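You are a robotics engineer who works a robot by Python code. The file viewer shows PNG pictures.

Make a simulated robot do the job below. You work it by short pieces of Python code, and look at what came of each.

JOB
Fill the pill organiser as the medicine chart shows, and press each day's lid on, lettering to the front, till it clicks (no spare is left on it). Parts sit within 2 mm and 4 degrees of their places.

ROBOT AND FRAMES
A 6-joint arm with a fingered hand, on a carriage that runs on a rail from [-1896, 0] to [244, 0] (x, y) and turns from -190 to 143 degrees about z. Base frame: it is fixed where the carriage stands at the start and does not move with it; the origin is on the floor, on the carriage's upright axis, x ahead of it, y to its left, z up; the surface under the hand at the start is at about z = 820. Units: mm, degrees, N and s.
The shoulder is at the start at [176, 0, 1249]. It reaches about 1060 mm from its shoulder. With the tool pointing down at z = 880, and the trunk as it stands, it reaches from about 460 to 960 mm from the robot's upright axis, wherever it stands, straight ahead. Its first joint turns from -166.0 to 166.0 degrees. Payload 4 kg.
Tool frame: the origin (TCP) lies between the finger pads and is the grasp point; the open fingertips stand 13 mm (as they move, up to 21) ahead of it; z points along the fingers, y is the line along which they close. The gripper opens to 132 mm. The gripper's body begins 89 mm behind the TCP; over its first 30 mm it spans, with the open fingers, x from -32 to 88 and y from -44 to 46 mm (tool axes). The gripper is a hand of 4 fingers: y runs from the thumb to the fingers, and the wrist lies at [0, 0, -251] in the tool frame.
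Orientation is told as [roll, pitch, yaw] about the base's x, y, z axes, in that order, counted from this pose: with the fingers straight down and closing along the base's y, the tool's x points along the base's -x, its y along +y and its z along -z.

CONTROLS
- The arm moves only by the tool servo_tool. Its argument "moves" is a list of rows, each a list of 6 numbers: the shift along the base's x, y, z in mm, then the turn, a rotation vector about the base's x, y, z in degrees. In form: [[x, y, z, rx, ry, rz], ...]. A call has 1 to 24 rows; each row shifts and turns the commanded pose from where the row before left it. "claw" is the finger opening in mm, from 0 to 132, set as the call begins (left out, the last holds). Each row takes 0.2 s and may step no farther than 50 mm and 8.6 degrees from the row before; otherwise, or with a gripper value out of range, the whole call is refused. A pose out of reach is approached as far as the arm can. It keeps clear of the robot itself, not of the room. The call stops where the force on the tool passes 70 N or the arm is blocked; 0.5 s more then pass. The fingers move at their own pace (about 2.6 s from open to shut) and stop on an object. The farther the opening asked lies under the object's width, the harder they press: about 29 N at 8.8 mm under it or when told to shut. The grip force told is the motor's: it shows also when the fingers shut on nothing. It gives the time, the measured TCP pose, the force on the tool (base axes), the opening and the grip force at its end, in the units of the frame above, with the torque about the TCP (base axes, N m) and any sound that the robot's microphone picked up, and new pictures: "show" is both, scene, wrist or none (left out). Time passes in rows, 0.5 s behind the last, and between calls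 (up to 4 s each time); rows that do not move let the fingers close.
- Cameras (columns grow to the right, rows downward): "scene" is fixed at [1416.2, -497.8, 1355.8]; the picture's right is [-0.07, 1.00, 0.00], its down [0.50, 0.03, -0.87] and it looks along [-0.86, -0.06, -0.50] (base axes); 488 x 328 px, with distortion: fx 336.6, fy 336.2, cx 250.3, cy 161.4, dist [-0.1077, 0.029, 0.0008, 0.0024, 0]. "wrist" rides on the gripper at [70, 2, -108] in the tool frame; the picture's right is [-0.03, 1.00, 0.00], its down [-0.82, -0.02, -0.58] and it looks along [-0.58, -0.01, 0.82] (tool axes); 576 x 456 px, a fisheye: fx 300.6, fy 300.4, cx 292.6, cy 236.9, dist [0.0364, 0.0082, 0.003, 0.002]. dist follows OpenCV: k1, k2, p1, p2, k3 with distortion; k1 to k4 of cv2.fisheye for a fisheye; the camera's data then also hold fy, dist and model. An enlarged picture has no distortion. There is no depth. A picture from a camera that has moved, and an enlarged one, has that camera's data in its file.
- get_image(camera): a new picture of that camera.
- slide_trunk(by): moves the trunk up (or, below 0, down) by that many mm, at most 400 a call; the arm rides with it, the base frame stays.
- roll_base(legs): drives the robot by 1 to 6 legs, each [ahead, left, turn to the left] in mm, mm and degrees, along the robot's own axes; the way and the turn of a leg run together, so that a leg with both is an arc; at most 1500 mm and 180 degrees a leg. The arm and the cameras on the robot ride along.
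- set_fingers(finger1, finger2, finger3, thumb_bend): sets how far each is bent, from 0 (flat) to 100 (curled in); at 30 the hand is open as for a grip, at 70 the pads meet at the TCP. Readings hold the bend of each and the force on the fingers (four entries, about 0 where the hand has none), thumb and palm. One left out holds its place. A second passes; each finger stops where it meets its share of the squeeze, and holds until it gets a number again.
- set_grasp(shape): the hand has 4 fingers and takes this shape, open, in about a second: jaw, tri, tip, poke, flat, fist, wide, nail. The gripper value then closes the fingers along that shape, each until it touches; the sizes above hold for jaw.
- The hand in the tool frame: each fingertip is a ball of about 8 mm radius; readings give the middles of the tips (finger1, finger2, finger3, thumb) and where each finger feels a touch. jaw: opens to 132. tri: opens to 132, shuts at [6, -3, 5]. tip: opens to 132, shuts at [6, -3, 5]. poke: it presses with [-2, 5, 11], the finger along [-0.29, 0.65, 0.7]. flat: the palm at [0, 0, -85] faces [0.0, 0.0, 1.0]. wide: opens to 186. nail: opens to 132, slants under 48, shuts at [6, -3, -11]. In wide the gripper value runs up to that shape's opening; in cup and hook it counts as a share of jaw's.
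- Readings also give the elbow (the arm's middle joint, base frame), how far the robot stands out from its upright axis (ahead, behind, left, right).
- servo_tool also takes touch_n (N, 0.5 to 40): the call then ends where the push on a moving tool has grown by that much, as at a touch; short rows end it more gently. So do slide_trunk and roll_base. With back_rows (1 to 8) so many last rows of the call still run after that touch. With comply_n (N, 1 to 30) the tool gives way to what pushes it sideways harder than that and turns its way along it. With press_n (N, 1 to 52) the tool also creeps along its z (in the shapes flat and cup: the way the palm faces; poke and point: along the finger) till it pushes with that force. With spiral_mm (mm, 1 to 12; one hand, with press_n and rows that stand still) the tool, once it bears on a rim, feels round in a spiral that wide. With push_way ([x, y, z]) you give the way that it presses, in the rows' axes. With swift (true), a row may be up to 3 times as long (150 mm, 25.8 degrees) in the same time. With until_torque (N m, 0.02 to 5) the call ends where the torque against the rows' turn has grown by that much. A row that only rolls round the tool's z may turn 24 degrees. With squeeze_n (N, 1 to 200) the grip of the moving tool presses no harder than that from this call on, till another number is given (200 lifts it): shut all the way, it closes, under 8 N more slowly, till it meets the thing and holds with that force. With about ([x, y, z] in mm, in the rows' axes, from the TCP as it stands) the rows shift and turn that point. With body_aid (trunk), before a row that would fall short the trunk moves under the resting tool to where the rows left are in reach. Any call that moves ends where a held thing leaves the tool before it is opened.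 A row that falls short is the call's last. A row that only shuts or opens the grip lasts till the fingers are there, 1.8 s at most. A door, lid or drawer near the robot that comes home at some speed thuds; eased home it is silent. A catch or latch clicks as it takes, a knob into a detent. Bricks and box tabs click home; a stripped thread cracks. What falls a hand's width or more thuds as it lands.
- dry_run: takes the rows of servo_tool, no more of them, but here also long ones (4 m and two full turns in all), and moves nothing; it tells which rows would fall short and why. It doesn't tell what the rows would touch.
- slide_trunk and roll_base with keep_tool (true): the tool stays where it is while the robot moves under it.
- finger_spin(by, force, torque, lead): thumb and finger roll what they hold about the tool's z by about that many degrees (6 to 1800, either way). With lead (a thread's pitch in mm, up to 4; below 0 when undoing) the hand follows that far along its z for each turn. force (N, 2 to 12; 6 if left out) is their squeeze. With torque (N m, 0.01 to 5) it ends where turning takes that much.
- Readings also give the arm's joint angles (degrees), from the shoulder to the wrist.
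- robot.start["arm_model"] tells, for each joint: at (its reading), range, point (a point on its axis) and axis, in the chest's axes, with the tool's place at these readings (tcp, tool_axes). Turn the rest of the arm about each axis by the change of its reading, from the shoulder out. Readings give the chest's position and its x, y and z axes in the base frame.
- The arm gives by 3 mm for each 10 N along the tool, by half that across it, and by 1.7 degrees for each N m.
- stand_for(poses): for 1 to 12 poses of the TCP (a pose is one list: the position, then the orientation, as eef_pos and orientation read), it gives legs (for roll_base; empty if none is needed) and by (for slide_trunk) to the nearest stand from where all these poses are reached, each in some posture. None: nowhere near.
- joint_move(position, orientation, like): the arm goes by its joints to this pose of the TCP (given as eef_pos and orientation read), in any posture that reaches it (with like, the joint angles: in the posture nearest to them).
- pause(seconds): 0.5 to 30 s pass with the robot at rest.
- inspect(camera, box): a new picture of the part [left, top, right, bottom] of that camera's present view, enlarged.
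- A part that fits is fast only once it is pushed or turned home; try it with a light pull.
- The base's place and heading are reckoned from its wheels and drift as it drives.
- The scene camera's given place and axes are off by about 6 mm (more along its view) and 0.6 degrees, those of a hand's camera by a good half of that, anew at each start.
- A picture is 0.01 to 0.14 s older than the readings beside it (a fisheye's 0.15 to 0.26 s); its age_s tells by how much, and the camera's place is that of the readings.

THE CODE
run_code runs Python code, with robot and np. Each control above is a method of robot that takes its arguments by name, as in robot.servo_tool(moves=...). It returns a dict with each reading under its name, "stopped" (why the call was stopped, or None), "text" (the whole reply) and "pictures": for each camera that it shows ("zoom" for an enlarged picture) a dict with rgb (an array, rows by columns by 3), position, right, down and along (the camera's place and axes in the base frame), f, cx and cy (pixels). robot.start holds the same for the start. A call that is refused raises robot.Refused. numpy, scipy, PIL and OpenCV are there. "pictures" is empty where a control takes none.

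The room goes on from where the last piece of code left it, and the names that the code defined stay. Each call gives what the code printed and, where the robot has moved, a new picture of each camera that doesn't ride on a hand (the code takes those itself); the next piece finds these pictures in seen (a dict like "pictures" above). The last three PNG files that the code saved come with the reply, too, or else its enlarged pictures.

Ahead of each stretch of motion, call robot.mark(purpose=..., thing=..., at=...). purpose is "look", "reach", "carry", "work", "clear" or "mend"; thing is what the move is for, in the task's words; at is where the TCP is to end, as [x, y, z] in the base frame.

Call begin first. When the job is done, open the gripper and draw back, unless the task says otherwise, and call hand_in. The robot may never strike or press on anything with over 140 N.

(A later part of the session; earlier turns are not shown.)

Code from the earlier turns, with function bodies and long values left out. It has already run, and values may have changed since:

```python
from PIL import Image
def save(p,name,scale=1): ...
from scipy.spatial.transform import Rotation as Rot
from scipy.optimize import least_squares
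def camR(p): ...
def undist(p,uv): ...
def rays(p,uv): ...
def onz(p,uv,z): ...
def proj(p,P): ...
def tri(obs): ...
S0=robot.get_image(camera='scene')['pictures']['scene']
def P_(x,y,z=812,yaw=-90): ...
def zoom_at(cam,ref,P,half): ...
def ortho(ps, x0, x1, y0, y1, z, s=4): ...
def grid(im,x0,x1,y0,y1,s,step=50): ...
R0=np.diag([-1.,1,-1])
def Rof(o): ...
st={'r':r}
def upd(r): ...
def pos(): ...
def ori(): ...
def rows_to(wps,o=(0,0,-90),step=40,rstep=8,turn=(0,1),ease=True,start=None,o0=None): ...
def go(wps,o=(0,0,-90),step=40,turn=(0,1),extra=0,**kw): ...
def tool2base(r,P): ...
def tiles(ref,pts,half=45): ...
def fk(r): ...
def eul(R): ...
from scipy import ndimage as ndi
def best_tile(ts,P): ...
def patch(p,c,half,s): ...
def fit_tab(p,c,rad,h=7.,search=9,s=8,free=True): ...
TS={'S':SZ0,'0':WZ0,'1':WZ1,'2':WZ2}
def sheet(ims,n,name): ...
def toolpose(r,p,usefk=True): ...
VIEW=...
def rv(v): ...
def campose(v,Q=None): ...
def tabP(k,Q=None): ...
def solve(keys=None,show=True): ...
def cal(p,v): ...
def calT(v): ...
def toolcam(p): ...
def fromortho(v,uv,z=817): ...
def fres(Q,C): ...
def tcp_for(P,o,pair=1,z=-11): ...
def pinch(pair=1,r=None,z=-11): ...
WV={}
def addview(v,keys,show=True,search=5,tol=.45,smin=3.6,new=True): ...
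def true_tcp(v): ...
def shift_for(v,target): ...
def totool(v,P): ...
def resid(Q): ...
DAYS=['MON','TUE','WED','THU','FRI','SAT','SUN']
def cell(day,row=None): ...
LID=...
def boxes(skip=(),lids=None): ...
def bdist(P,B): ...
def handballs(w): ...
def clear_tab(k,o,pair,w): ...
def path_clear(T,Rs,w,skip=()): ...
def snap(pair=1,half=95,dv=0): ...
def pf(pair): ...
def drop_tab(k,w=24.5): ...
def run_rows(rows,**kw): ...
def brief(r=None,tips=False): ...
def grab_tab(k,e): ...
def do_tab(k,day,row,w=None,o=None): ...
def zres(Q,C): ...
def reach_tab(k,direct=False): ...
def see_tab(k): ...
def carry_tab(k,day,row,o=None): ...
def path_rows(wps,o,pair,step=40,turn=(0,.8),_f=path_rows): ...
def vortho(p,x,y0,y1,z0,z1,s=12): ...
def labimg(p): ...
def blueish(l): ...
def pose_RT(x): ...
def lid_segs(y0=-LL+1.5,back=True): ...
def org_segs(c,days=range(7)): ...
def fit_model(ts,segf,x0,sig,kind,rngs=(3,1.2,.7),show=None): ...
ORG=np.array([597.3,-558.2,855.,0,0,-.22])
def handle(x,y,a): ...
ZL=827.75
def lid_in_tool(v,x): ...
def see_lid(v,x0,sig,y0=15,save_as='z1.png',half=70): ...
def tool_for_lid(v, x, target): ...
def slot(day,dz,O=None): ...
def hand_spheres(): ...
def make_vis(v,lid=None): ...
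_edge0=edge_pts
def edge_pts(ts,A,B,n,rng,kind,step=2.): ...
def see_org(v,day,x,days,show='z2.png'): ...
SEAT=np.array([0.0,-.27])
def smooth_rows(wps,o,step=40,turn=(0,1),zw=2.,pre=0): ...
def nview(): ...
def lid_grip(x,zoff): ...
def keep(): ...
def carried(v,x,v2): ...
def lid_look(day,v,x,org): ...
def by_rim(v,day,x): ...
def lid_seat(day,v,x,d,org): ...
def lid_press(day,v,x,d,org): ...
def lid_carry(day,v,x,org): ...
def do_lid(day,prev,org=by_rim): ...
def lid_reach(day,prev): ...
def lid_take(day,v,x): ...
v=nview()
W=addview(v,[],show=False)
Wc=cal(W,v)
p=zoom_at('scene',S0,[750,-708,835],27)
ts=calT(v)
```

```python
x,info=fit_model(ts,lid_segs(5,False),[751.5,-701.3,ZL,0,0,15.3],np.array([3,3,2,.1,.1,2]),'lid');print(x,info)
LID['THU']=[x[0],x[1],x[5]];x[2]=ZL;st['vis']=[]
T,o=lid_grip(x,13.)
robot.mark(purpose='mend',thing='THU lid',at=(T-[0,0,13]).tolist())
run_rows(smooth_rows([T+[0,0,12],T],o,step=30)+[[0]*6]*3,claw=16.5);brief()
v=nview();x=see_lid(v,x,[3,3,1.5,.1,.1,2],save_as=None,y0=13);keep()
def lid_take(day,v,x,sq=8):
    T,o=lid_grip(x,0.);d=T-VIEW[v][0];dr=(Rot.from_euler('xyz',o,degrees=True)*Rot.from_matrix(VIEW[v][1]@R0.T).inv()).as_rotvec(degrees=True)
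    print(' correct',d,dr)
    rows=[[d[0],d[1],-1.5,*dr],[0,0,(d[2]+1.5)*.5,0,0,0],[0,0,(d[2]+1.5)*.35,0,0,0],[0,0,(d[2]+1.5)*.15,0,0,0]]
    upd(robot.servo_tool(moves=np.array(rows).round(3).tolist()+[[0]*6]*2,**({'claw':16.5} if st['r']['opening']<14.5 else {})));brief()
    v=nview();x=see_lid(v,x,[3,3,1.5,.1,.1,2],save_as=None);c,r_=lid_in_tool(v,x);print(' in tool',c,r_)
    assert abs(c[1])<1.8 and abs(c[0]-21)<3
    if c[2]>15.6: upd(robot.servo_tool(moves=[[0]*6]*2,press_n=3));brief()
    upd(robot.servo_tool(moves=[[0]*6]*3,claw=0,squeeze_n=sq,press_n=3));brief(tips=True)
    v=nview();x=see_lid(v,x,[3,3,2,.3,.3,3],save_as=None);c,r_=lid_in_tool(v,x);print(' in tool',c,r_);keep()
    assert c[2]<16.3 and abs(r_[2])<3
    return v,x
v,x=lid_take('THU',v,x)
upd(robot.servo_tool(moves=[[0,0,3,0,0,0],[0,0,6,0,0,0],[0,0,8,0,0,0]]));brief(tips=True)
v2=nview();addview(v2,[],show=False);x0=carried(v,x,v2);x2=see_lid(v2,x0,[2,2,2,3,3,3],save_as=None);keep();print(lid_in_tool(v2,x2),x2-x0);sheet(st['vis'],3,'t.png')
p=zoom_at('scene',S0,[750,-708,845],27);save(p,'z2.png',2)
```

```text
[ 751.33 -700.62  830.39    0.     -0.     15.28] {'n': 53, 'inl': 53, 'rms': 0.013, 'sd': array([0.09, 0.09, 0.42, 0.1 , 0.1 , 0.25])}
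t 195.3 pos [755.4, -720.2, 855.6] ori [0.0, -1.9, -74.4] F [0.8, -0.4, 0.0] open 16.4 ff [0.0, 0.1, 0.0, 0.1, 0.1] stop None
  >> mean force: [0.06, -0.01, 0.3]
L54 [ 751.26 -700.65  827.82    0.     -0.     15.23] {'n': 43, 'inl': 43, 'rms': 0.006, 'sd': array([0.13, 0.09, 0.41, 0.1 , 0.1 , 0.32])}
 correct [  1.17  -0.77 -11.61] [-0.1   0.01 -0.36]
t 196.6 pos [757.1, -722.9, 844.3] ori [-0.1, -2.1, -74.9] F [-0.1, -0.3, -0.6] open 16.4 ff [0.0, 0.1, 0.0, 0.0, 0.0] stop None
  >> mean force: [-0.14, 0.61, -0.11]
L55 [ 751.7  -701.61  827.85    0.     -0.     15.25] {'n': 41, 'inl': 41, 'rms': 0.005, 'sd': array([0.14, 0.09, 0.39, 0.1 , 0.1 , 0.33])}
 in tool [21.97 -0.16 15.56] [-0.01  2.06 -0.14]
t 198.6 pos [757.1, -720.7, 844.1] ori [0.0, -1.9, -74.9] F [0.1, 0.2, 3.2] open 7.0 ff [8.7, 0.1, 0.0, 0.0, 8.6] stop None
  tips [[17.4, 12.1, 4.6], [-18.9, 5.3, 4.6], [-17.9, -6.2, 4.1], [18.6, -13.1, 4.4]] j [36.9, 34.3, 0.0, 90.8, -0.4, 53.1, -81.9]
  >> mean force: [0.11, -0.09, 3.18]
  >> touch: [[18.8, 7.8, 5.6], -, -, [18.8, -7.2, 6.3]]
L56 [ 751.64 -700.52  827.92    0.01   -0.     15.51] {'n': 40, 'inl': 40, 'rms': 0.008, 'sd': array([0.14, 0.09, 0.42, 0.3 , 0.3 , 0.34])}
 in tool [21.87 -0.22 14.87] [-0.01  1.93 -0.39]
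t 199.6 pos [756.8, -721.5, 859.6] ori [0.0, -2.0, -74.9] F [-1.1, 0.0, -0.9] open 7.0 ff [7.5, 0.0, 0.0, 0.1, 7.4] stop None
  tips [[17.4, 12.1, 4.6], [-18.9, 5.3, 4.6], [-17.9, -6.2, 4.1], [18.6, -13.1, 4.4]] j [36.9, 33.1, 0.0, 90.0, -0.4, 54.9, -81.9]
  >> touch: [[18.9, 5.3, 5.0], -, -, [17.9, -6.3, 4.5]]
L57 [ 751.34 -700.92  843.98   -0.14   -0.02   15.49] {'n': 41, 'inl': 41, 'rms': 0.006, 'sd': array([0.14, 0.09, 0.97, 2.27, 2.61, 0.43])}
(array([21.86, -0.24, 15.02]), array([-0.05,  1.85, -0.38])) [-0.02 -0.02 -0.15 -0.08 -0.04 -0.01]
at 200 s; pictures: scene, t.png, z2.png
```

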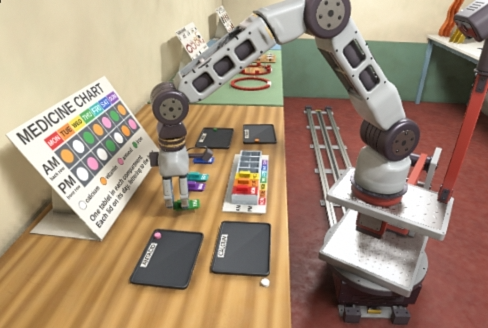

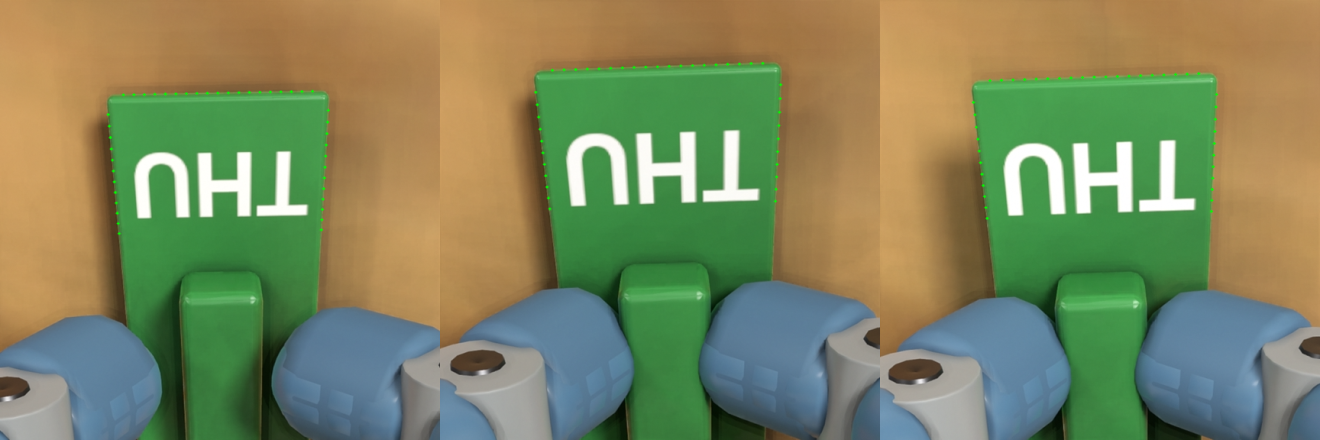

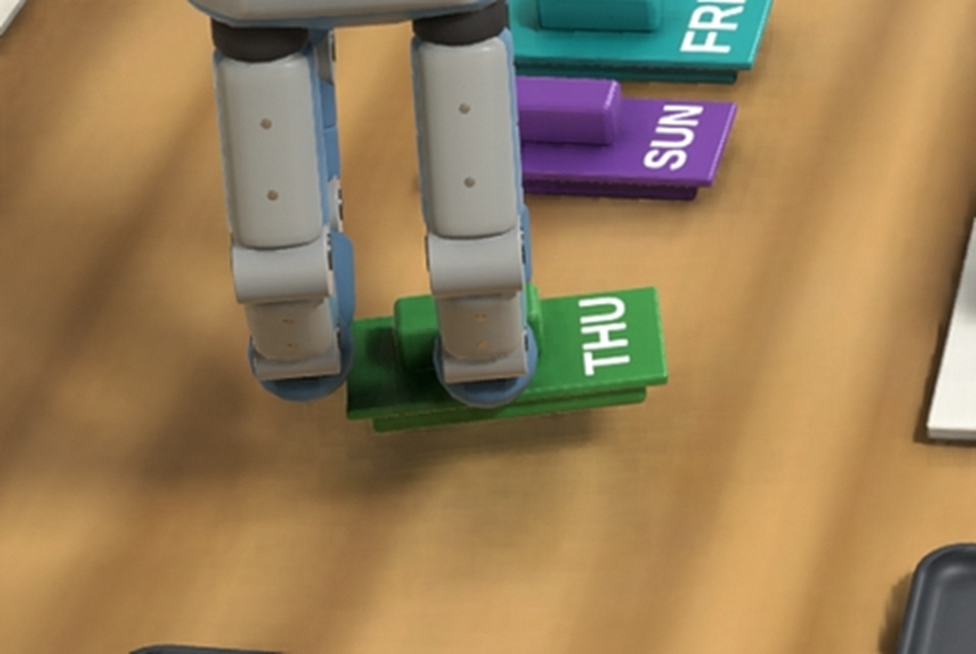

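```python
def lid_carry(day,v,x,org,lift=True):
    xl=x.copy();xl[3:5]=0;goal=slot(day,13.5);goal[:2]+=SEAT
    T,Rt=tool_for_lid(v,xl,goal);o=eul(Rt)
    robot.mark(purpose='carry',thing=day+' lid',at=(T-[0,0,10.5]).tolist())
    p0=pos();T=T+(p0-VIEW[v][0]);dn=(T-p0)*[1,1,0];dn/=np.linalg.norm(dn)
    pre=[[0,0,3,0,0,0],[0,0,6,0,0,0],[0,0,8,0,0,0]] if lift else [];up=17 if lift else 0
    r0=st['r'];st['r']=dict(r0,eef_pos=(p0+[0,0,up]).tolist())
    rows=smooth_rows([p0+[0,0,up+10],np.r_[(p0+dn*30)[:2],T[2]+13],T-dn*10+[0,0,15],T],o,step=36,turn=(.1,.8));st['r']=r0
    run_rows(pre+rows+[[0]*6]*3);brief();assert min(pf(1))>4
    return lid_look(day,v,xl,org)
v,x,d=lid_carry('THU',v2,x2,by_rim,lift=False);st['s']=(v,x,d)
assert np.abs(d[:2]).max()<3 and 9<d[2]<17
st['vis']=st['vis'][-1:]
v,x,d=lid_seat('THU',v,x,d,by_rim);sheet(st['vis'],2,'t.png')
p=zoom_at('scene',S0,[640,-558,860],30);save(p,'z2.png',2)
```

```text
t 202.2 pos [598.0, -579.1, 882.6] ori [-0.1, -2.2, -90.4] F [-0.8, -0.8, -0.2] open 7.0 ff [7.4, 0.1, 0.0, 0.1, 7.3] stop None
  >> mean force: [-0.34, 0.07, -0.45]
  >> touch: [[17.5, 5.9, 4.7], -, -, [18.5, -6.7, 4.4]]
 lid [ 598.12 -558.35  867.02   -0.27    0.1    -0.05] moved in hand [-0.04 -0.05 -0.02 -0.04  0.03 -0.04] 40 40 0.006
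 org [ 597.6  -557.69  854.58    0.02    0.02   -0.2 ] 186 186 0.045 lid-slot [ 0.52 -0.66 12.44 -0.27  0.1   0.15]
t 203.8 pos [597.1, -579.9, 875.0] ori [-0.1, -2.2, -90.4] F [-0.2, 0.3, 0.8] open 7.0 ff [7.7, 0.0, 0.1, 0.0, 7.8] stop None
  >> mean force: [-0.31, -0.31, 0.48]
  >> touch: [[18.6, 6.6, 4.8], -, -, [19.2, -7.1, 4.5]]
 lid [ 596.98 -558.3   858.83   -0.05    0.08   -0.02] moved in hand [-0.01  0.05  0.14  0.15  0.    0.04] 40 40 0.005
 org [ 597.3  -558.08  854.56    0.02   -0.03   -0.21] 193 193 0.043 lid-slot [-0.31 -0.22  4.27 -0.05  0.08  0.19]
t 205.0 pos [597.6, -579.5, 872.4] ori [-0.1, -1.8, -90.4] F [-1.3, 1.9, 14.0] open 7.2 ff [16.1, 0.0, 0.0, 0.0, 16.1] stop None
  >> mean force: [0.18, 1.26, 12.71]
  >> touch: [[20.5, 9.6, 6.6], -, -, [21.4, -10.2, 8.7]]
  >> heard: snap
t 206.3 pos [596.5, -580.1, 874.0] ori [-0.1, -2.2, -90.5] F [0.9, -0.1, -1.0] open 5.6 ff [7.6, 0.0, 0.0, 0.0, 7.5] stop None
  >> mean force: [0.28, 0.15, -1.65]
  >> touch: [[18.0, 6.8, 4.6], -, -, [18.8, -7.0, 5.3]]
 lid [ 597.12 -558.44  857.91   -0.18    0.03   -0.1 ] moved in hand [ 0.11  0.09 -0.08 -0.01 -0.02 -0.01] 41 41 0.006
 org [ 597.15 -558.23  854.74   -0.01   -0.05   -0.27] 193 193 0.043 lid-slot [-0.03 -0.2   3.16 -0.18  0.03  0.17]
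at 206 s; pictures: scene, t.png, z2.png
```

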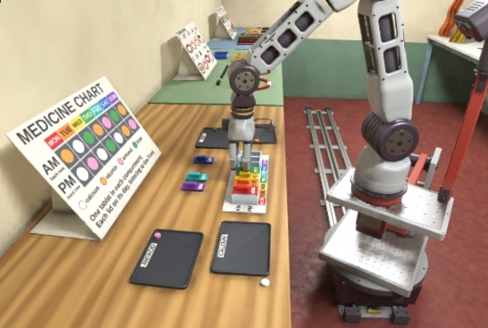

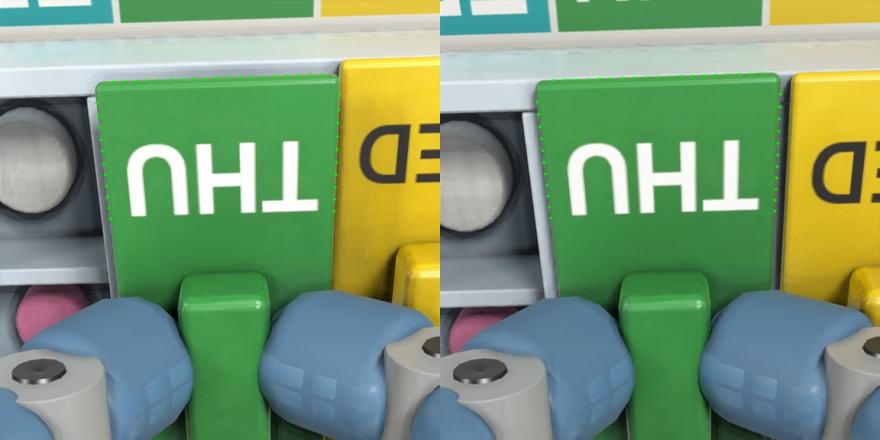

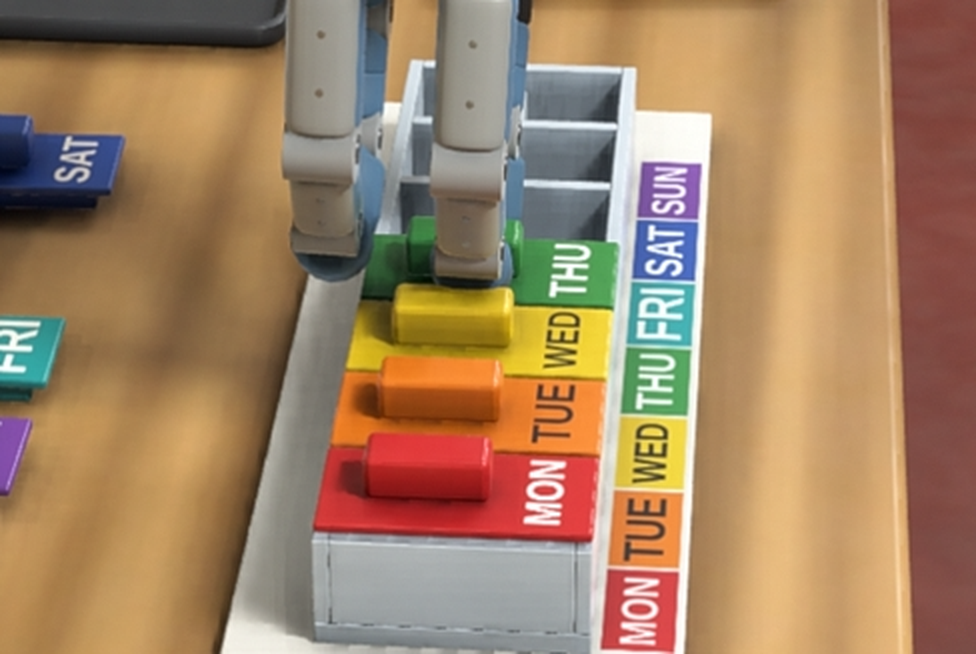

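```python
_edge_old=_edge0
def _edge0(ts,A,B,n,rng,kind,step=2.):
    if kind!='label': return _edge_old(ts,A,B,n,rng,kind,step)
    A,B,n=map(np.asarray,(A,B,n));K=max(2,int(np.linalg.norm(B-A)/step));u=(B-A)/np.linalg.norm(B-A);out=[]
    s=np.arange(-rng-.4,rng+.41,.05)
    for t in (np.arange(K)+.5)/K:
        C=A+(B-A)*t;p,m=best_tile(ts,C)
        if p is None or m<14: continue
        Q=C+s[:,None,None]*n+np.array([-.6,-.3,0,.3,.6])[None,:,None]*u
        uv=proj(p,Q.reshape(-1,3));L=labimg(p)
        pr=np.stack([ndi.map_coordinates(L[...,i],[uv[:,1],uv[:,0]],order=1,mode='nearest') for i in range(3)],-1).reshape(len(s),5,3).mean(1)
        ch=np.hypot(pr[:,1],pr[:,2])-.7*pr[:,0];g=ch[:-8]-ch[8:];ss=s[4:-4];i=g.argmax()
        if g[i]<5 or i<3 or i>len(g)-4: continue
        w=np.clip(g[max(0,i-6):i+7]-.6*g[i],0,None);e=(ss[max(0,i-6):i+7]*w).sum()/w.sum()
        X=C+e*n;dd=X-p['position'];out.append((np.array(p['position']),dd/np.linalg.norm(dd),X))
    return out
LB=dict(a=16.4,y1=36.,y2=53.,z=-30.3,dx=0.)
def lab_segs(days):
    def f(c):
        S=[];a,y1,y2,z=LB['a'],LB['y1'],LB['y2'],LB['z']
        for i in days:
            x=(3-i)*34.+LB['dx']
            for sg in (1,-1): S.append(((x+sg*a,y1+1,z),(x+sg*a,y2-1,z),(sg,0,0)))
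            S+=[((x-a+1,y2,z),(x+a-1,y2,z),(0,1,0)),((x-a+1,y1,z),(x+a-1,y1,z),(0,-1,0))]
        return S
    return f
def lab_tiles(v,days):
    Wc=cal(WV[v],v);return [cal(zoom_at('wrist',Wc,slot(DAYS[i],0)[:3]+[0,44,-30],48),v) for i in days]
def lab_calib(v,xo,days):
    ts=lab_tiles(v,days);R,t=pose_RT(xo);M=[]
    for j,(A,B,n) in enumerate(lab_segs(days)(None)):
        for o_,d_,X in _edge0(ts,t+R@A,t+R@B,R@np.array(n,float),1.3,'label',1.5): M.append((j%4,(3-days[j//4])*34.,R.T@(o_-t),R.T@d_))
    return M
def lab_solve(M):
    def f(q):
        a,y1,y2,z,dx=q;r=[]
        for j,x,o_,d_ in M:
            P=o_+d_*(z-o_[2])/d_[2];r.append([P[0]-(x+dx+a),P[0]-(x+dx-a),P[1]-y2,P[1]-y1][j])
        return np.array(r)
    s=least_squares(f,list(LB.values()),loss='cauchy',f_scale=.15);LB.update(zip(LB,s.x.tolist()));print(LB,len(M),np.median(np.abs(s.fun)))
xo,d=see_org(v,'THU',x,(4,5,6),None)
for _ in range(2): M0=lab_calib(v,xo,[1,2,3,4,5]);lab_solve(M0)
def by_label(v,day,x):
    i=DAYS.index(day);days=list(range(max(0,i-2),min(7,i+2)));ts=lab_tiles(v,days)
    xo,info=fit_model(ts,lab_segs(days),ORG+[0,0,-.3,0,0,0],np.array([3,3,3,.1,.1,.3]),'label',rngs=(2,1,.6))
    d=x-slot(day,0,xo);print(' labels',xo,info['n'],info['inl'],info['rms'],'lid-slot',d);return xo,d
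by_label(v,'THU',x)
def both(v,day,x):
    by_label(v,day,x);return by_rim(v,day,x)
do_lid('FRI','THU',both)
```

```text
org [ 597.15 -558.23  854.74   -0.01   -0.05   -0.27] 193 193 0.043 lid-slot [-0.03 -0.2   3.17 -0.18  0.03  0.17]
{'a': 16.3812906897366, 'y1': 35.018131005798324, 'y2': 52.65523393279993, 'z': -29.874289444610405, 'dx': -0.07404063453819143} 298 0.01593741333483223
{'a': 16.382399577226003, 'y1': 35.01699245625063, 'y2': 52.65475579998735, 'z': -29.875523194906513, 'dx': -0.07438369103037198} 300 0.015529602267072562
 labels [ 597.17 -558.24  854.75   -0.     -0.     -0.29] 240 240 0.016 lid-slot [-0.05 -0.2   3.16 -0.18  0.03  0.19]
t 207.7 pos [595.9, -579.2, 875.2] ori [0.0, -2.2, -90.4] F [-1.2, -0.7, 0.3] open 11.1 ff [2.0, 0.1, 0.0, 0.0, 0.2] stop None
  >> mean force: [-0.09, 0.22, -0.35]
  >> touch: [[19.2, 25.6, 2.8], -, -, -]
t 209.8 pos [598.1, -730.3, 855.7] ori [-0.1, -1.9, -90.5] F [-0.1, 0.4, -0.1] open 12.2 ff [0.0, 0.0, 0.0, 0.0, 0.1] stop None
  >> mean force: [-0.23, 0.18, 0.3]
L61 [ 598.1  -708.15  828.34    0.      0.      0.43] {'n': 43, 'inl': 43, 'rms': 0.008, 'sd': array([0.13, 0.08, 0.41, 0.1 , 0.1 , 0.32])}
 correct [ -0.23   0.49 -11.5 ] [-0.1  -0.04  0.89]
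t 211.1 pos [598.2, -729.5, 844.1] ori [-0.2, -1.9, -89.7] F [0.2, 0.4, 0.2] open 15.9 ff [0.6, 0.0, 0.0, 0.0, 0.0] stop None
  >> mean force: [-0.28, 0.3, -0.11]
  >> touch: [[23.1, 15.2, 14.2], -, -, -]
L62 [ 598.61 -707.98  827.69   -0.      0.      0.46] {'n': 40, 'inl': 40, 'rms': 0.008, 'sd': array([0.15, 0.08, 0.4 , 0.1 , 0.1 , 0.33])}
 in tool [22.34  0.52 15.4 ] [-0.1   1.91 -0.15]
t 213.3 pos [598.3, -729.5, 843.6] ori [-0.1, -1.8, -89.7] F [-0.1, -0.1, 2.5] open 7.2 ff [8.8, 0.0, 0.1, 0.1, 7.7] stop None
  tips [[17.6, 11.6, 4.9], [-18.8, 5.2, 5.3], [-18.0, -6.4, 4.0], [17.6, -13.8, 5.6]] j [52.0, 30.3, 0.0, 97.9, -0.4, 50.0, -82.1]
  >> mean force: [-0.05, 0.15, 2.78]
  >> touch: [[20.0, 5.5, 6.9], -, -, [18.8, -8.3, 4.3]]
L63 [ 596.83 -708.03  828.11    0.      0.      0.71] {'n': 41, 'inl': 41, 'rms': 0.008, 'sd': array([0.15, 0.08, 0.41, 0.3 , 0.3 , 0.34])}
 in tool [22.29 -1.35 14.53] [-0.04  1.83 -0.39]
t 216.2 pos [563.2, -580.3, 883.2] ori [-0.1, -2.1, -90.2] F [0.2, -0.2, -0.5] open 7.1 ff [7.0, 0.1, 0.0, 0.0, 7.0] stop None
  >> mean force: [0.04, 0.02, -0.11]
  >> touch: [[17.7, 5.1, 4.6], -, -, [17.1, -8.1, 4.7]]
 lid [ 562.42 -558.7   867.42   -0.43    0.03    0.15] moved in hand [ 0.06 -0.07 -0.12 -0.15 -0.01 -0.04] 41 41 0.007
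 labels [ 597.28 -558.14  854.85   -0.      0.01   -0.28] 240 240 0.018 lid-slot [-0.86 -0.72 12.56 -0.43  0.03  0.43]
 org [ 597.19 -558.14  854.77    0.01    0.01   -0.24] 108 108 0.05 lid-slot [-0.77 -0.7  12.65 -0.43  0.03  0.39]
t 217.9 pos [563.7, -579.5, 875.6] ori [0.0, -2.0, -90.2] F [-1.4, -0.2, 0.9] open 6.9 ff [9.4, 0.1, 0.0, 0.1, 7.4] stop stopped in row 6: the force on the tool changed by as much as was asked; the commanded pose now lies on the row's line, as far along as the tool got
  >> touch: [[18.7, 6.2, 6.4], -, -, [18.0, -7.7, 5.2]]
  >> stopped in row 6: the force on the tool changed by as much as was asked; the commanded pose now lies on the row's line, as far along as the tool got
 lid [ 563.14 -558.05  859.62   -0.51   -0.02    0.11] moved in hand [ 0.02 -0.06 -0.25 -0.21  0.04 -0.05] 39 39 0.01
 labels [ 596.82 -558.27  854.89    0.     -0.04   -0.29] 240 240 0.02 lid-slot [ 0.32  0.05  4.76 -0.51 -0.02  0.4 ]
 org [ 596.77 -558.29  854.77    0.01   -0.01   -0.27] 120 120 0.047 lid-slot [ 0.37  0.08  4.85 -0.51 -0.02  0.38]
t 219.1 pos [564.8, -580.2, 872.7] ori [0.1, -1.7, -90.2] F [-0.6, 1.4, 14.2] open 6.9 ff [17.0, 0.0, 0.0, 0.0, 12.4] stop None
  >> mean force: [-0.01, 0.1, 11.51]
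  >> touch: [[21.8, 8.3, 8.8], -, -, [19.2, -9.9, 7.1]]
  >> heard: snap
t 220.4 pos [564.6, -579.8, 875.3] ori [0.1, -2.0, -90.1] F [-1.0, 0.9, -0.5] open 6.7 ff [7.8, 0.1, 0.1, 0.0, 7.1] stop None
  >> mean force: [-0.38, -0.22, -1.31]
  >> touch: [[19.5, 5.2, 6.5], -, -, [17.2, -7.8, 4.7]]
 lid [ 563.34 -558.18  858.93   -0.63   -0.13    0.01] moved in hand [ 0.03  0.07 -0.2  -0.08 -0.04 -0.23] 40 40 0.011
 labels [ 597.37 -558.06  855.36    0.     -0.06   -0.17] 240 240 0.023 lid-slot [-0.03 -0.22  3.6  -0.63 -0.13  0.18]
 org [ 597.29 -558.13  855.14    0.02   -0.01   -0.16] 118 118 0.048 lid-slot [ 0.05 -0.15  3.79 -0.63 -0.13  0.17]
at 220 s; pictures: scene, t_FRI.png
```

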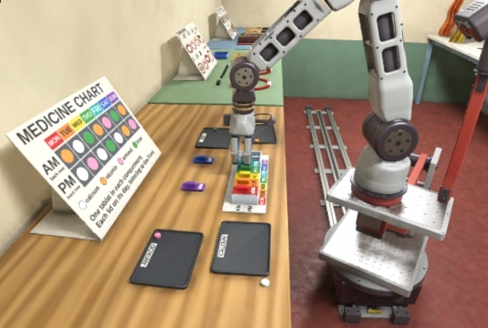

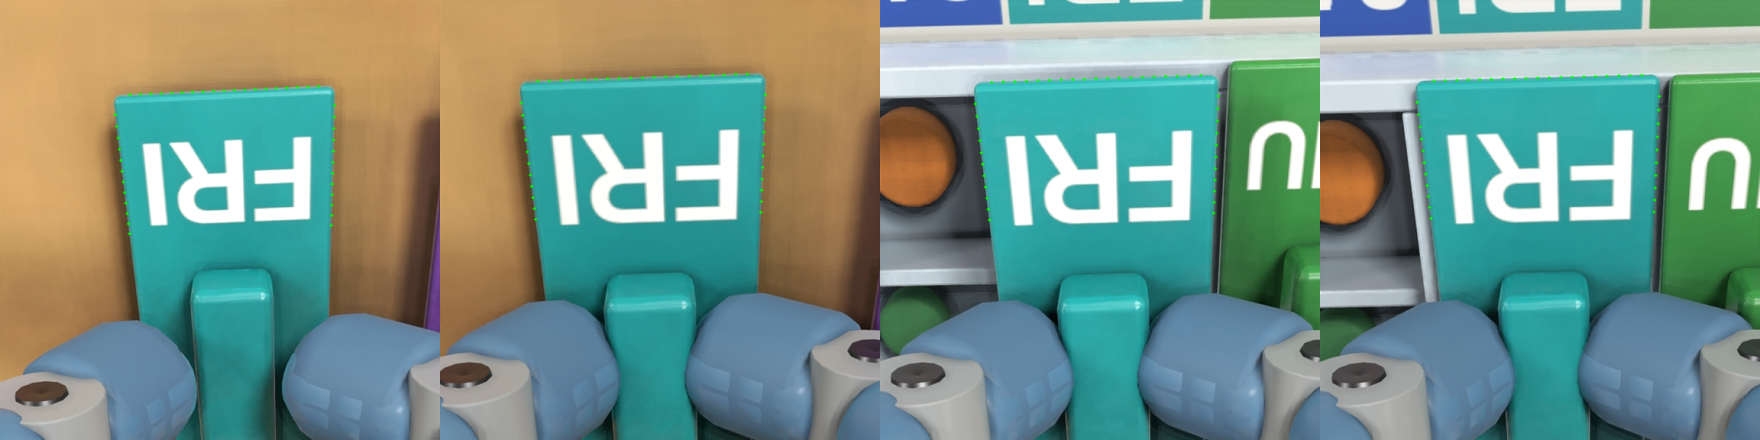

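```python
do_lid('SAT','FRI',by_label)
p=zoom_at('scene',S0,[600,-558,860],30);save(p,'z2.png',2)
```

```text
t 221.8 pos [565.2, -579.7, 875.8] ori [0.1, -2.0, -90.1] F [-1.5, 0.3, -1.1] open 10.7 ff [1.3, 0.0, 0.1, 0.0, 0.3] stop None
  >> mean force: [-0.64, 0.17, -0.35]
  >> touch: [[18.9, 24.2, 3.9], -, -, [17.5, -8.1, 5.3]]
t 224.1 pos [494.8, -730.2, 854.9] ori [0.0, -2.0, -90.1] F [0.2, 0.0, 0.3] open 11.6 ff [0.0, 0.0, 0.0, 0.0, 0.1] stop None
  >> mean force: [-0.25, 0.05, -0.02]
L67 [ 495.81 -709.03  827.72   -0.      0.      1.45] {'n': 43, 'inl': 43, 'rms': 0.008, 'sd': array([0.13, 0.08, 0.41, 0.1 , 0.1 , 0.32])}
 correct [  1.24  -0.29 -11.65] [ 0.   -0.01  1.58]
t 225.4 pos [495.2, -729.7, 844.6] ori [-0.1, -1.9, -89.1] F [0.6, 0.6, -0.2] open 15.1 ff [0.2, 0.0, 0.0, 0.1, 0.1] stop None
  >> mean force: [-0.17, 0.2, -0.05]
L68 [ 495.45 -708.55  827.82    0.      0.      1.38] {'n': 40, 'inl': 40, 'rms': 0.009, 'sd': array([0.15, 0.08, 0.4 , 0.1 , 0.1 , 0.33])}
 in tool [21.81 -0.17 15.69] [-0.05  1.99 -0.39]
t 226.1 pos [496.4, -729.8, 843.9] ori [0.0, -1.9, -89.1] F [2.1, 0.4, 3.9] open 15.0 ff [3.9, 0.0, 0.0, 0.0, 0.1] stop None
  >> mean force: [0.31, -0.28, 1.36]
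  >> touch: [[23.1, 14.2, 13.3], -, -, -]
t 227.4 pos [496.0, -729.8, 844.2] ori [-0.1, -1.9, -89.1] F [-0.6, -0.4, 1.3] open 6.7 ff [8.5, 0.1, 0.1, 0.1, 8.8] stop None
  tips [[17.5, 10.5, 5.2], [-18.4, 5.6, 4.3], [-17.7, -6.9, 3.2], [19.0, -13.5, 5.2]] j [62.3, 29.6, 0.0, 99.1, 0.1, 49.3, -93.4]
  >> mean force: [0.15, -0.12, 3.11]
  >> touch: [[19.1, 4.2, 6.0], -, -, [19.4, -8.4, 6.2]]
L69 [ 493.77 -708.63  827.91    0.      0.      1.73] {'n': 40, 'inl': 40, 'rms': 0.006, 'sd': array([0.15, 0.08, 0.42, 0.3 , 0.3 , 0.34])}
 in tool [21.81 -2.18 15.33] [-0.06  1.96 -0.73]
t 230.6 pos [531.8, -579.9, 884.4] ori [-0.2, -2.0, -90.4] F [-0.1, -0.5, -0.1] open 6.6 ff [7.9, 0.1, 0.0, 0.0, 7.7] stop None
  >> mean force: [0.11, 0.17, -0.04]
  >> touch: [[19.3, 5.4, 4.2], -, -, [17.4, -9.0, 5.1]]
 lid [ 530.29 -559.18  868.47   -0.06    0.08    0.15] moved in hand [ 0.47 -0.11 -0.   -0.03 -0.   -0.16] 40 40 0.006
 labels [ 597.52 -558.91  854.78    0.     -0.02   -0.25] 240 240 0.017 lid-slot [ 0.77 -0.58 13.72 -0.06  0.08  0.4 ]
t 232.6 pos [530.4, -579.8, 875.5] ori [-0.2, -1.8, -90.4] F [-0.1, 1.0, 0.3] open 6.6 ff [8.6, 0.0, 0.0, 0.0, 8.0] stop stopped in row 7: the force on the tool changed by as much as was asked; the commanded pose now lies on the row's line, as far along as the tool got
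  >> mean force: [0.11, -0.28, 2.57]
  >> touch: [[19.0, 4.9, 5.7], -, -, [18.6, -9.1, 5.4]]
  >> stopped in row 7: the force on the tool changed by as much as was asked; the commanded pose now lies on the row's line, as far along as the tool got
 lid [ 529.17 -557.99  859.21    0.22    0.13    0.16] moved in hand [0.04 0.03 0.13 0.13 0.02 0.01] 40 40 0.005
 labels [ 597.21 -558.29  855.18    0.     -0.02   -0.28] 240 240 0.02 lid-slot [-0.04 -0.02  4.05  0.22  0.13  0.44]
t 233.8 pos [530.8, -580.1, 874.0] ori [0.0, -1.6, -90.4] F [-0.2, 0.4, 13.3] open 6.8 ff [16.2, 0.0, 0.0, 0.1, 14.4] stop None
  >> mean force: [-0.1, 0.07, 12.4]
  >> touch: [[20.0, 7.9, 8.1], -, -, [20.3, -10.8, 7.6]]
  >> heard: snap
t 235.0 pos [529.7, -579.2, 874.0] ori [-0.2, -2.0, -90.4] F [0.3, -0.3, -2.1] open 6.9 ff [7.5, 0.1, 0.0, 0.0, 7.4] stop None
  >> mean force: [-0.43, 0.36, -1.55]
  >> touch: [[19.0, 5.3, 5.4], -, -, [19.1, -8.1, 4.3]]
 lid [ 528.84 -558.12  857.71    0.03    0.08    0.17] moved in hand [ 0.12  0.06 -0.06 -0.03 -0.04 -0.05] 41 41 0.005
 labels [ 596.88 -558.13  854.64    0.     -0.03   -0.22] 240 240 0.016 lid-slot [-0.04 -0.25  3.1   0.03  0.08  0.39]
at 235 s; pictures: scene, t_SAT.png, z2.png
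```

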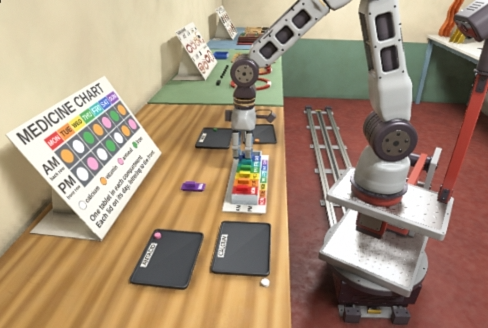

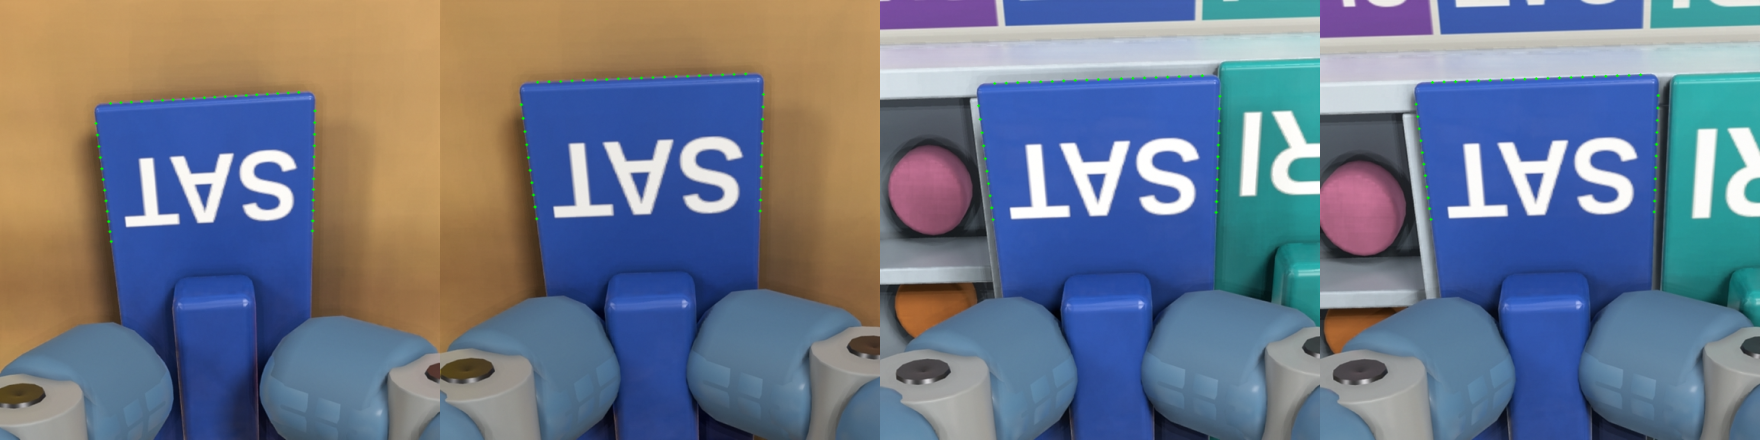

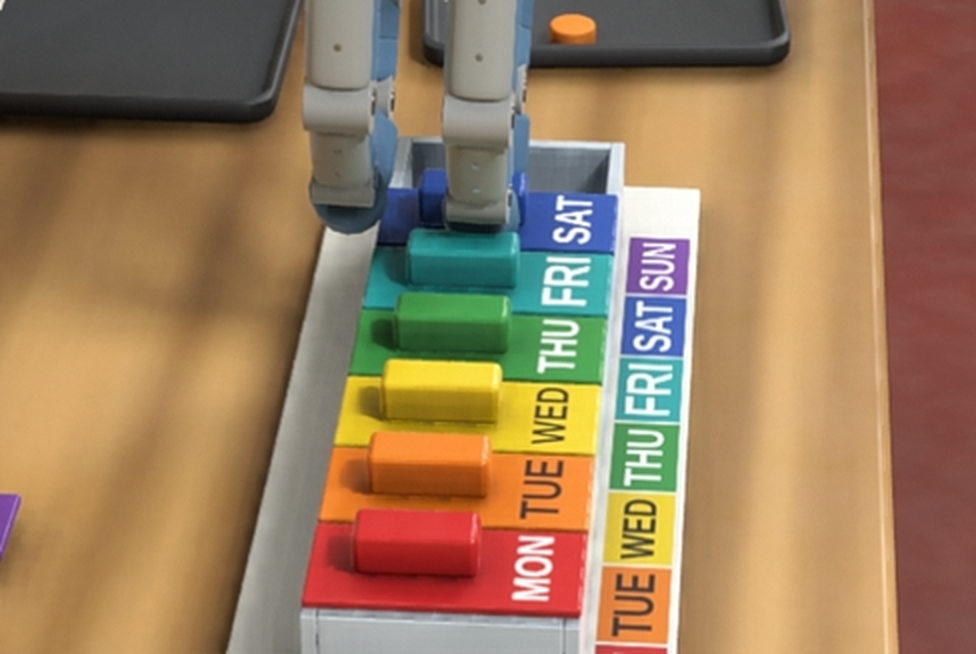

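```python
def lid_release(prev):
    v,x,d=st['s'];c,_=lid_in_tool(v,x);sh=Rof(ori())[:,1]*(c[1]-.2);print('centre by',sh)
    robot.mark(purpose='clear',thing=prev+' lid',at=(pos()+[0,0,18]).tolist())
    upd(robot.servo_tool(moves=[[0]*6,[float(sh[0]),float(sh[1]),0.3,0,0,0]],claw=13));brief();assert max(pf(1))<3
def lid_reach(day,prev):
    st['vis']=[];x=np.array([*LID[day][:2],ZL,0,0,LID[day][2]]);T,o=lid_grip(x,13.)
    lid_release(prev)
    robot.mark(purpose='reach',thing=day+' lid',at=(T-[0,0,13]).tolist())
    p0=pos();dn=(T-p0)*[1,1,0];D=np.linalg.norm(dn);dn/=D
    rows=smooth_rows([p0+[0,0,22],p0+dn*D*.45+[0,0,20],T-dn*10+[0,0,16],T],o,step=46,turn=(.25,.85))
    run_rows(rows+[[0]*6]*3);brief()
    v=nview();x=see_lid(v,x,[3,3,1.5,.1,.1,2],save_as=None,y0=13);keep()
    assert np.linalg.norm(x[:2]-LID[day][:2])<3.5
    return v,x
do_lid('SUN','SAT',by_label)
p=zoom_at('scene',S0,[590,-558,860],32);save(p,'z2.png',2)
```

```text
centre by [-1.75  0.01  0.01]
t 236.6 pos [528.4, -579.9, 874.9] ori [-0.1, -2.0, -90.5] F [-0.4, -0.6, 0.2] open 9.9 ff [1.3, 0.0, 0.0, 0.0, 0.2] stop None
  >> touch: [[18.7, 19.7, 4.0], -, -, -]
t 238.9 pos [647.4, -729.8, 854.7] ori [-0.2, -2.0, -90.5] F [0.3, 0.2, -0.9] open 14.2 ff [0.0, 0.0, 0.0, 0.0, 0.0] stop None
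  >> mean force: [-0.18, -0.17, 0.11]
L73 [ 647.21 -707.8   827.75    0.      0.     -0.28] {'n': 43, 'inl': 43, 'rms': 0.005, 'sd': array([0.13, 0.08, 0.41, 0.1 , 0.1 , 0.32])}
 correct [ -0.35   0.87 -11.43] [-0.   -0.17  0.17]
t 240.2 pos [647.6, -729.0, 844.3] ori [-0.1, -1.9, -89.9] F [0.4, -0.7, -0.3] open 17.9 ff [0.0, 0.1, 0.0, 0.1, 0.0] stop None
  >> mean force: [0.19, -0.2, -0.33]
L74 [ 647.2  -708.54  827.84    0.     -0.     -0.25] {'n': 41, 'inl': 41, 'rms': 0.006, 'sd': array([0.15, 0.08, 0.39, 0.1 , 0.1 , 0.33])}
 in tool [21.08 -0.01 15.9 ] [-0.13  1.97  0.36]
t 241.1 pos [647.2, -728.1, 843.7] ori [0.0, -1.9, -90.0] F [1.0, 0.6, 3.0] open 18.0 ff [2.8, 0.0, 0.1, 0.0, 0.0] stop None
  >> mean force: [-0.02, 0.25, 1.22]
  >> touch: [[22.6, 14.2, 14.2], -, -, -]
t 242.3 pos [646.6, -729.1, 844.3] ori [0.0, -1.9, -90.0] F [-0.3, -0.1, 1.5] open 7.6 ff [2.3, 0.0, 0.1, 0.0, 1.3] stop None
  tips [[17.7, 12.5, 4.7], [-17.3, 7.5, 5.8], [-18.3, -7.3, 6.3], [17.9, -15.2, 5.2]] j [47.1, 31.2, 0.0, 96.4, -0.7, 50.7, -76.8]
  >> mean force: [0.32, 0.09, 3.07]
  >> touch: [[22.1, 8.8, 10.8], -, -, [22.8, -16.8, 14.8]]
L75 [ 646.12 -708.21  827.75    0.     -0.     -0.44] {'n': 41, 'inl': 41, 'rms': 0.01, 'sd': array([0.15, 0.08, 0.41, 0.3 , 0.3 , 0.34])}
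 in tool [21.16 -0.55 15.25] [-0.02  1.92  0.45]
t 245.8 pos [496.2, -579.7, 884.3] ori [0.0, -1.6, -89.9] F [0.1, 0.5, -0.1] open 6.9 ff [7.5, 0.0, 0.0, 0.1, 7.5] stop None
  >> mean force: [-0.06, -0.02, -0.47]
  >> touch: [[19.2, 4.8, 4.6], -, -, [18.4, -8.4, 4.9]]
 lid [ 495.35 -558.52  867.91    0.2    -0.09   -0.2 ] moved in hand [-0.37 -0.14  0.05 -0.06 -0.03  0.11] 39 39 0.014
 labels [ 597.53 -558.88  854.96    0.     -0.01   -0.24] 180 180 0.015 lid-slot [-0.18 -0.06 12.97  0.2  -0.09  0.03]
t 247.3 pos [495.4, -579.4, 874.9] ori [0.0, -1.6, -89.9] F [-0.2, 0.0, -0.3] open 6.9 ff [7.7, 0.0, 0.0, 0.1, 7.8] stop None
  >> mean force: [-0.1, -0.2, 0.0]
  >> touch: [[19.8, 4.7, 5.3], -, -, [17.9, -8.1, 5.0]]
 lid [ 494.89 -558.61  859.39    0.38   -0.06   -0.26] moved in hand [-0.    0.05  0.22  0.18  0.01 -0.05] 40 40 0.009
 labels [ 596.97 -558.76  855.13    0.     -0.01   -0.24] 180 180 0.016 lid-slot [-0.08 -0.28  4.28  0.38 -0.06 -0.02]
t 248.6 pos [496.1, -579.1, 872.7] ori [0.0, -1.6, -89.8] F [0.8, 1.5, 12.9] open 8.0 ff [15.8, 0.0, 0.1, 0.1, 14.4] stop None
  >> mean force: [-0.07, 0.97, 12.95]
  >> touch: [[18.6, 10.0, 6.5], -, -, [20.5, -11.5, 9.4]]
  >> heard: snap
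t 249.8 pos [496.4, -579.3, 872.7] ori [0.0, -1.9, -89.8] F [-2.4, -0.1, 1.1] open 7.8 ff [7.9, 0.0, 0.1, 0.0, 9.1] stop None
  >> mean force: [-1.4, -0.24, 0.1]
  >> touch: [[18.1, 6.9, 4.3], -, -, [18.7, -8.8, 5.5]]
 lid [ 495.56 -558.44  857.2     0.38   -0.01   -0.2 ] moved in hand [-0.06  0.13  0.25  0.23  0.02 -0.04] 39 39 0.008
 labels [ 597.59 -558.6   854.23   -0.     -0.03   -0.24] 180 180 0.021 lid-slot [-0.03 -0.26  3.02  0.38 -0.01  0.03]
at 250 s; pictures: scene, t_SUN.png, z2.png
```

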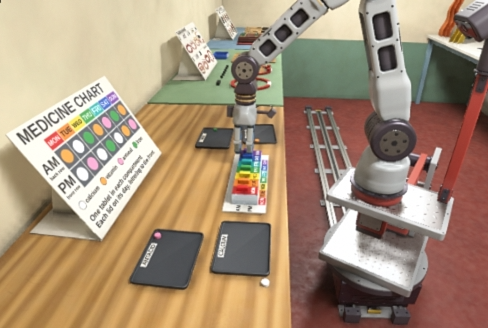

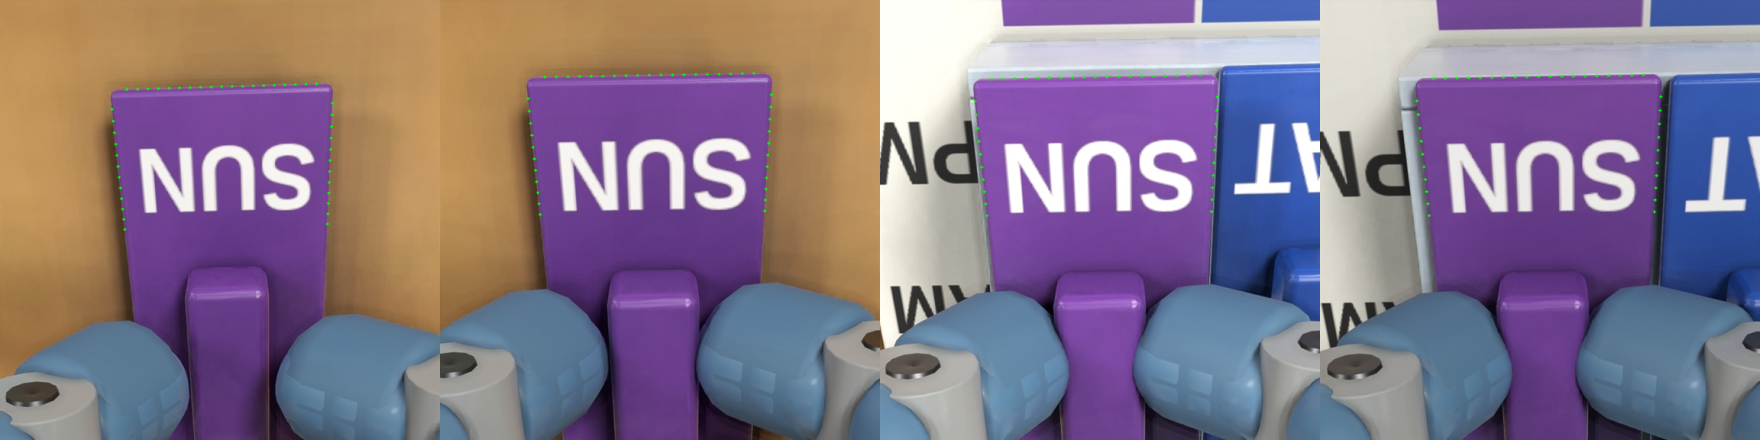

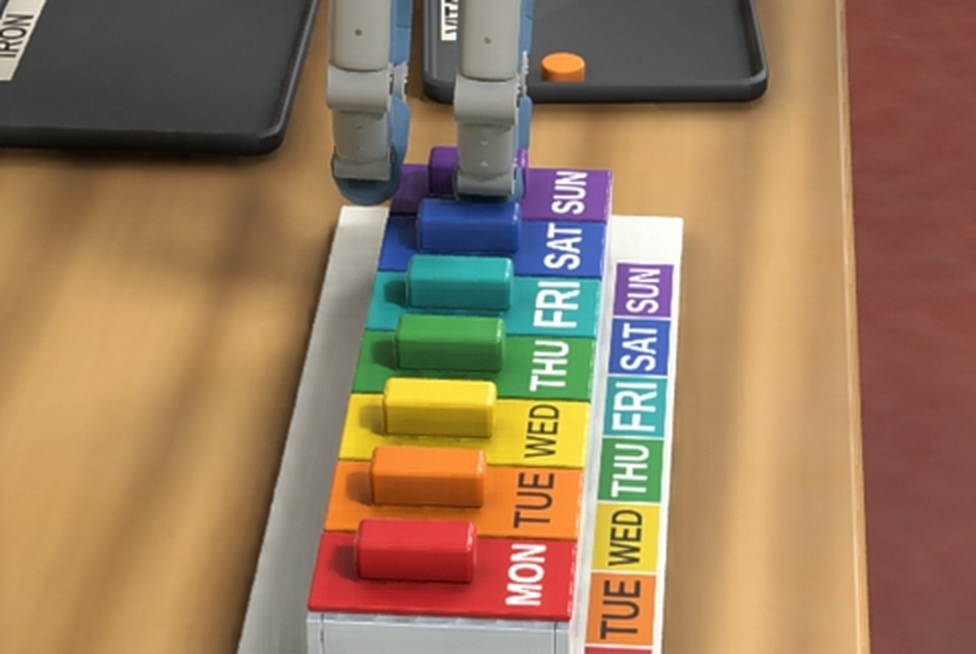

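```python
upd(robot.servo_tool(moves=[[0,0,1.2,0,0,0],[0]*6,[0]*6,[0]*6]));brief()
v,x,d=lid_look('SUN',*st['s'][:2],by_label);st['s']=(v,x,d)
assert st['r']['mean force'][2]<-.8 and d[2]<3.7
lid_release('SUN')
robot.mark(purpose='clear',thing='pill organiser',at=[590,-590,990])
p0=pos();run_rows(smooth_rows([p0+[0,0,25],p0+[12,-2,50]],(0,-1,-90),step=40,zw=1))
run_rows(smooth_rows([[560,-588,970],[595,-592,990]],(0,0,-90),step=25,zw=1)+[[0]*6]*3,claw=132,squeeze_n=200);brief()
v=nview();W=addview(v,[],show=False);Wc=cal(W,v);save(W,'w.png',2)
TS[v]=[zoom_at('wrist',Wc,slot(dd,3)[:3]+[0,8,0],48) for dd in DAYS];ts=calT(v)
xo,info=fit_model(lab_tiles(v,range(7)),lab_segs(list(range(7))),ORG,np.array([3,3,3,.1,.1,.3]),'label',rngs=(2,1,.6));print(xo,info)
for dd in DAYS:
    xl,info=fit_model(ts,lid_segs(),slot(dd,3.1,xo),np.array([2,2,2,2,2,2]),'lid',rngs=(.9,.6,.5));print(dd,xl-slot(dd,0,xo),info['n'],info['inl'],info['rms'])
Image.fromarray(ortho(ts,440,755,-620,-495,858,5)).save('o1.png')
p=zoom_at('scene',S0,[600,-558,850],34);save(p,'z2.png',2)
```

```text
t 250.7 pos [496.4, -579.3, 873.0] ori [0.1, -2.1, -89.8] F [-0.6, 0.7, -2.8] open 7.6 ff [6.5, 0.0, 0.0, 0.0, 6.8] stop None
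  >> mean force: [-0.31, -0.07, -2.27]
  >> touch: [[18.1, 4.6, 4.3], -, -, [18.0, -8.3, 5.1]]
 lid [ 495.69 -558.65  857.48    0.16   -0.07   -0.2 ] moved in hand [ 0.02  0.03 -0.1  -0.08  0.01  0.01] 39 39 0.005
 labels [ 597.72 -558.83  854.37    0.     -0.04   -0.24] 180 180 0.024 lid-slot [-0.03 -0.24  3.17  0.16 -0.07  0.05]
centre by [-1.17 -0.   -0.  ]
t 252.3 pos [495.3, -579.8, 875.4] ori [0.0, -1.9, -89.9] F [0.1, 1.1, 0.2] open 12.8 ff [1.2, 0.0, 0.1, 0.0, 0.1] stop None
  >> touch: [[18.8, 19.6, 3.3], -, -, -]
t 255.6 pos [595.1, -591.4, 989.8] ori [0.1, 0.2, -90.0] F [0.1, 0.0, -0.8] open 131.9 ff [0.0, 0.0, 0.0, 0.0, 0.0] stop None
  >> mean force: [0.41, 0.02, 0.18]
[ 597.17 -557.47  854.81   -0.      0.04   -0.28] {'n': 420, 'inl': 420, 'rms': 0.026, 'sd': array([0.06, 0.05, 0.12, 0.1 , 0.06, 0.01])}
MON [ 0.71 -0.24  1.85 -0.03  1.85  0.32] 109 109 0.091
TUE [ 0.19 -0.23  2.75  0.65  1.23  0.53] 106 106 0.068
WED [ 0.01 -0.24  2.85  1.06 -0.01  0.4 ] 101 101 0.035
THU [-0.05 -0.27  3.33  0.65 -0.    0.26] 100 100 0.019
FRI [-0.06 -0.27  2.64  0.85 -0.14  0.12] 101 101 0.028
SAT [-0.25 -0.28  2.33  0.3  -0.52  0.41] 107 107 0.018
SUN [-0.47 -0.28  1.96  0.03 -0.07  0.06] 108 108 0.015
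at 256 s; pictures: scene, w.png, o1.png, z2.png
```

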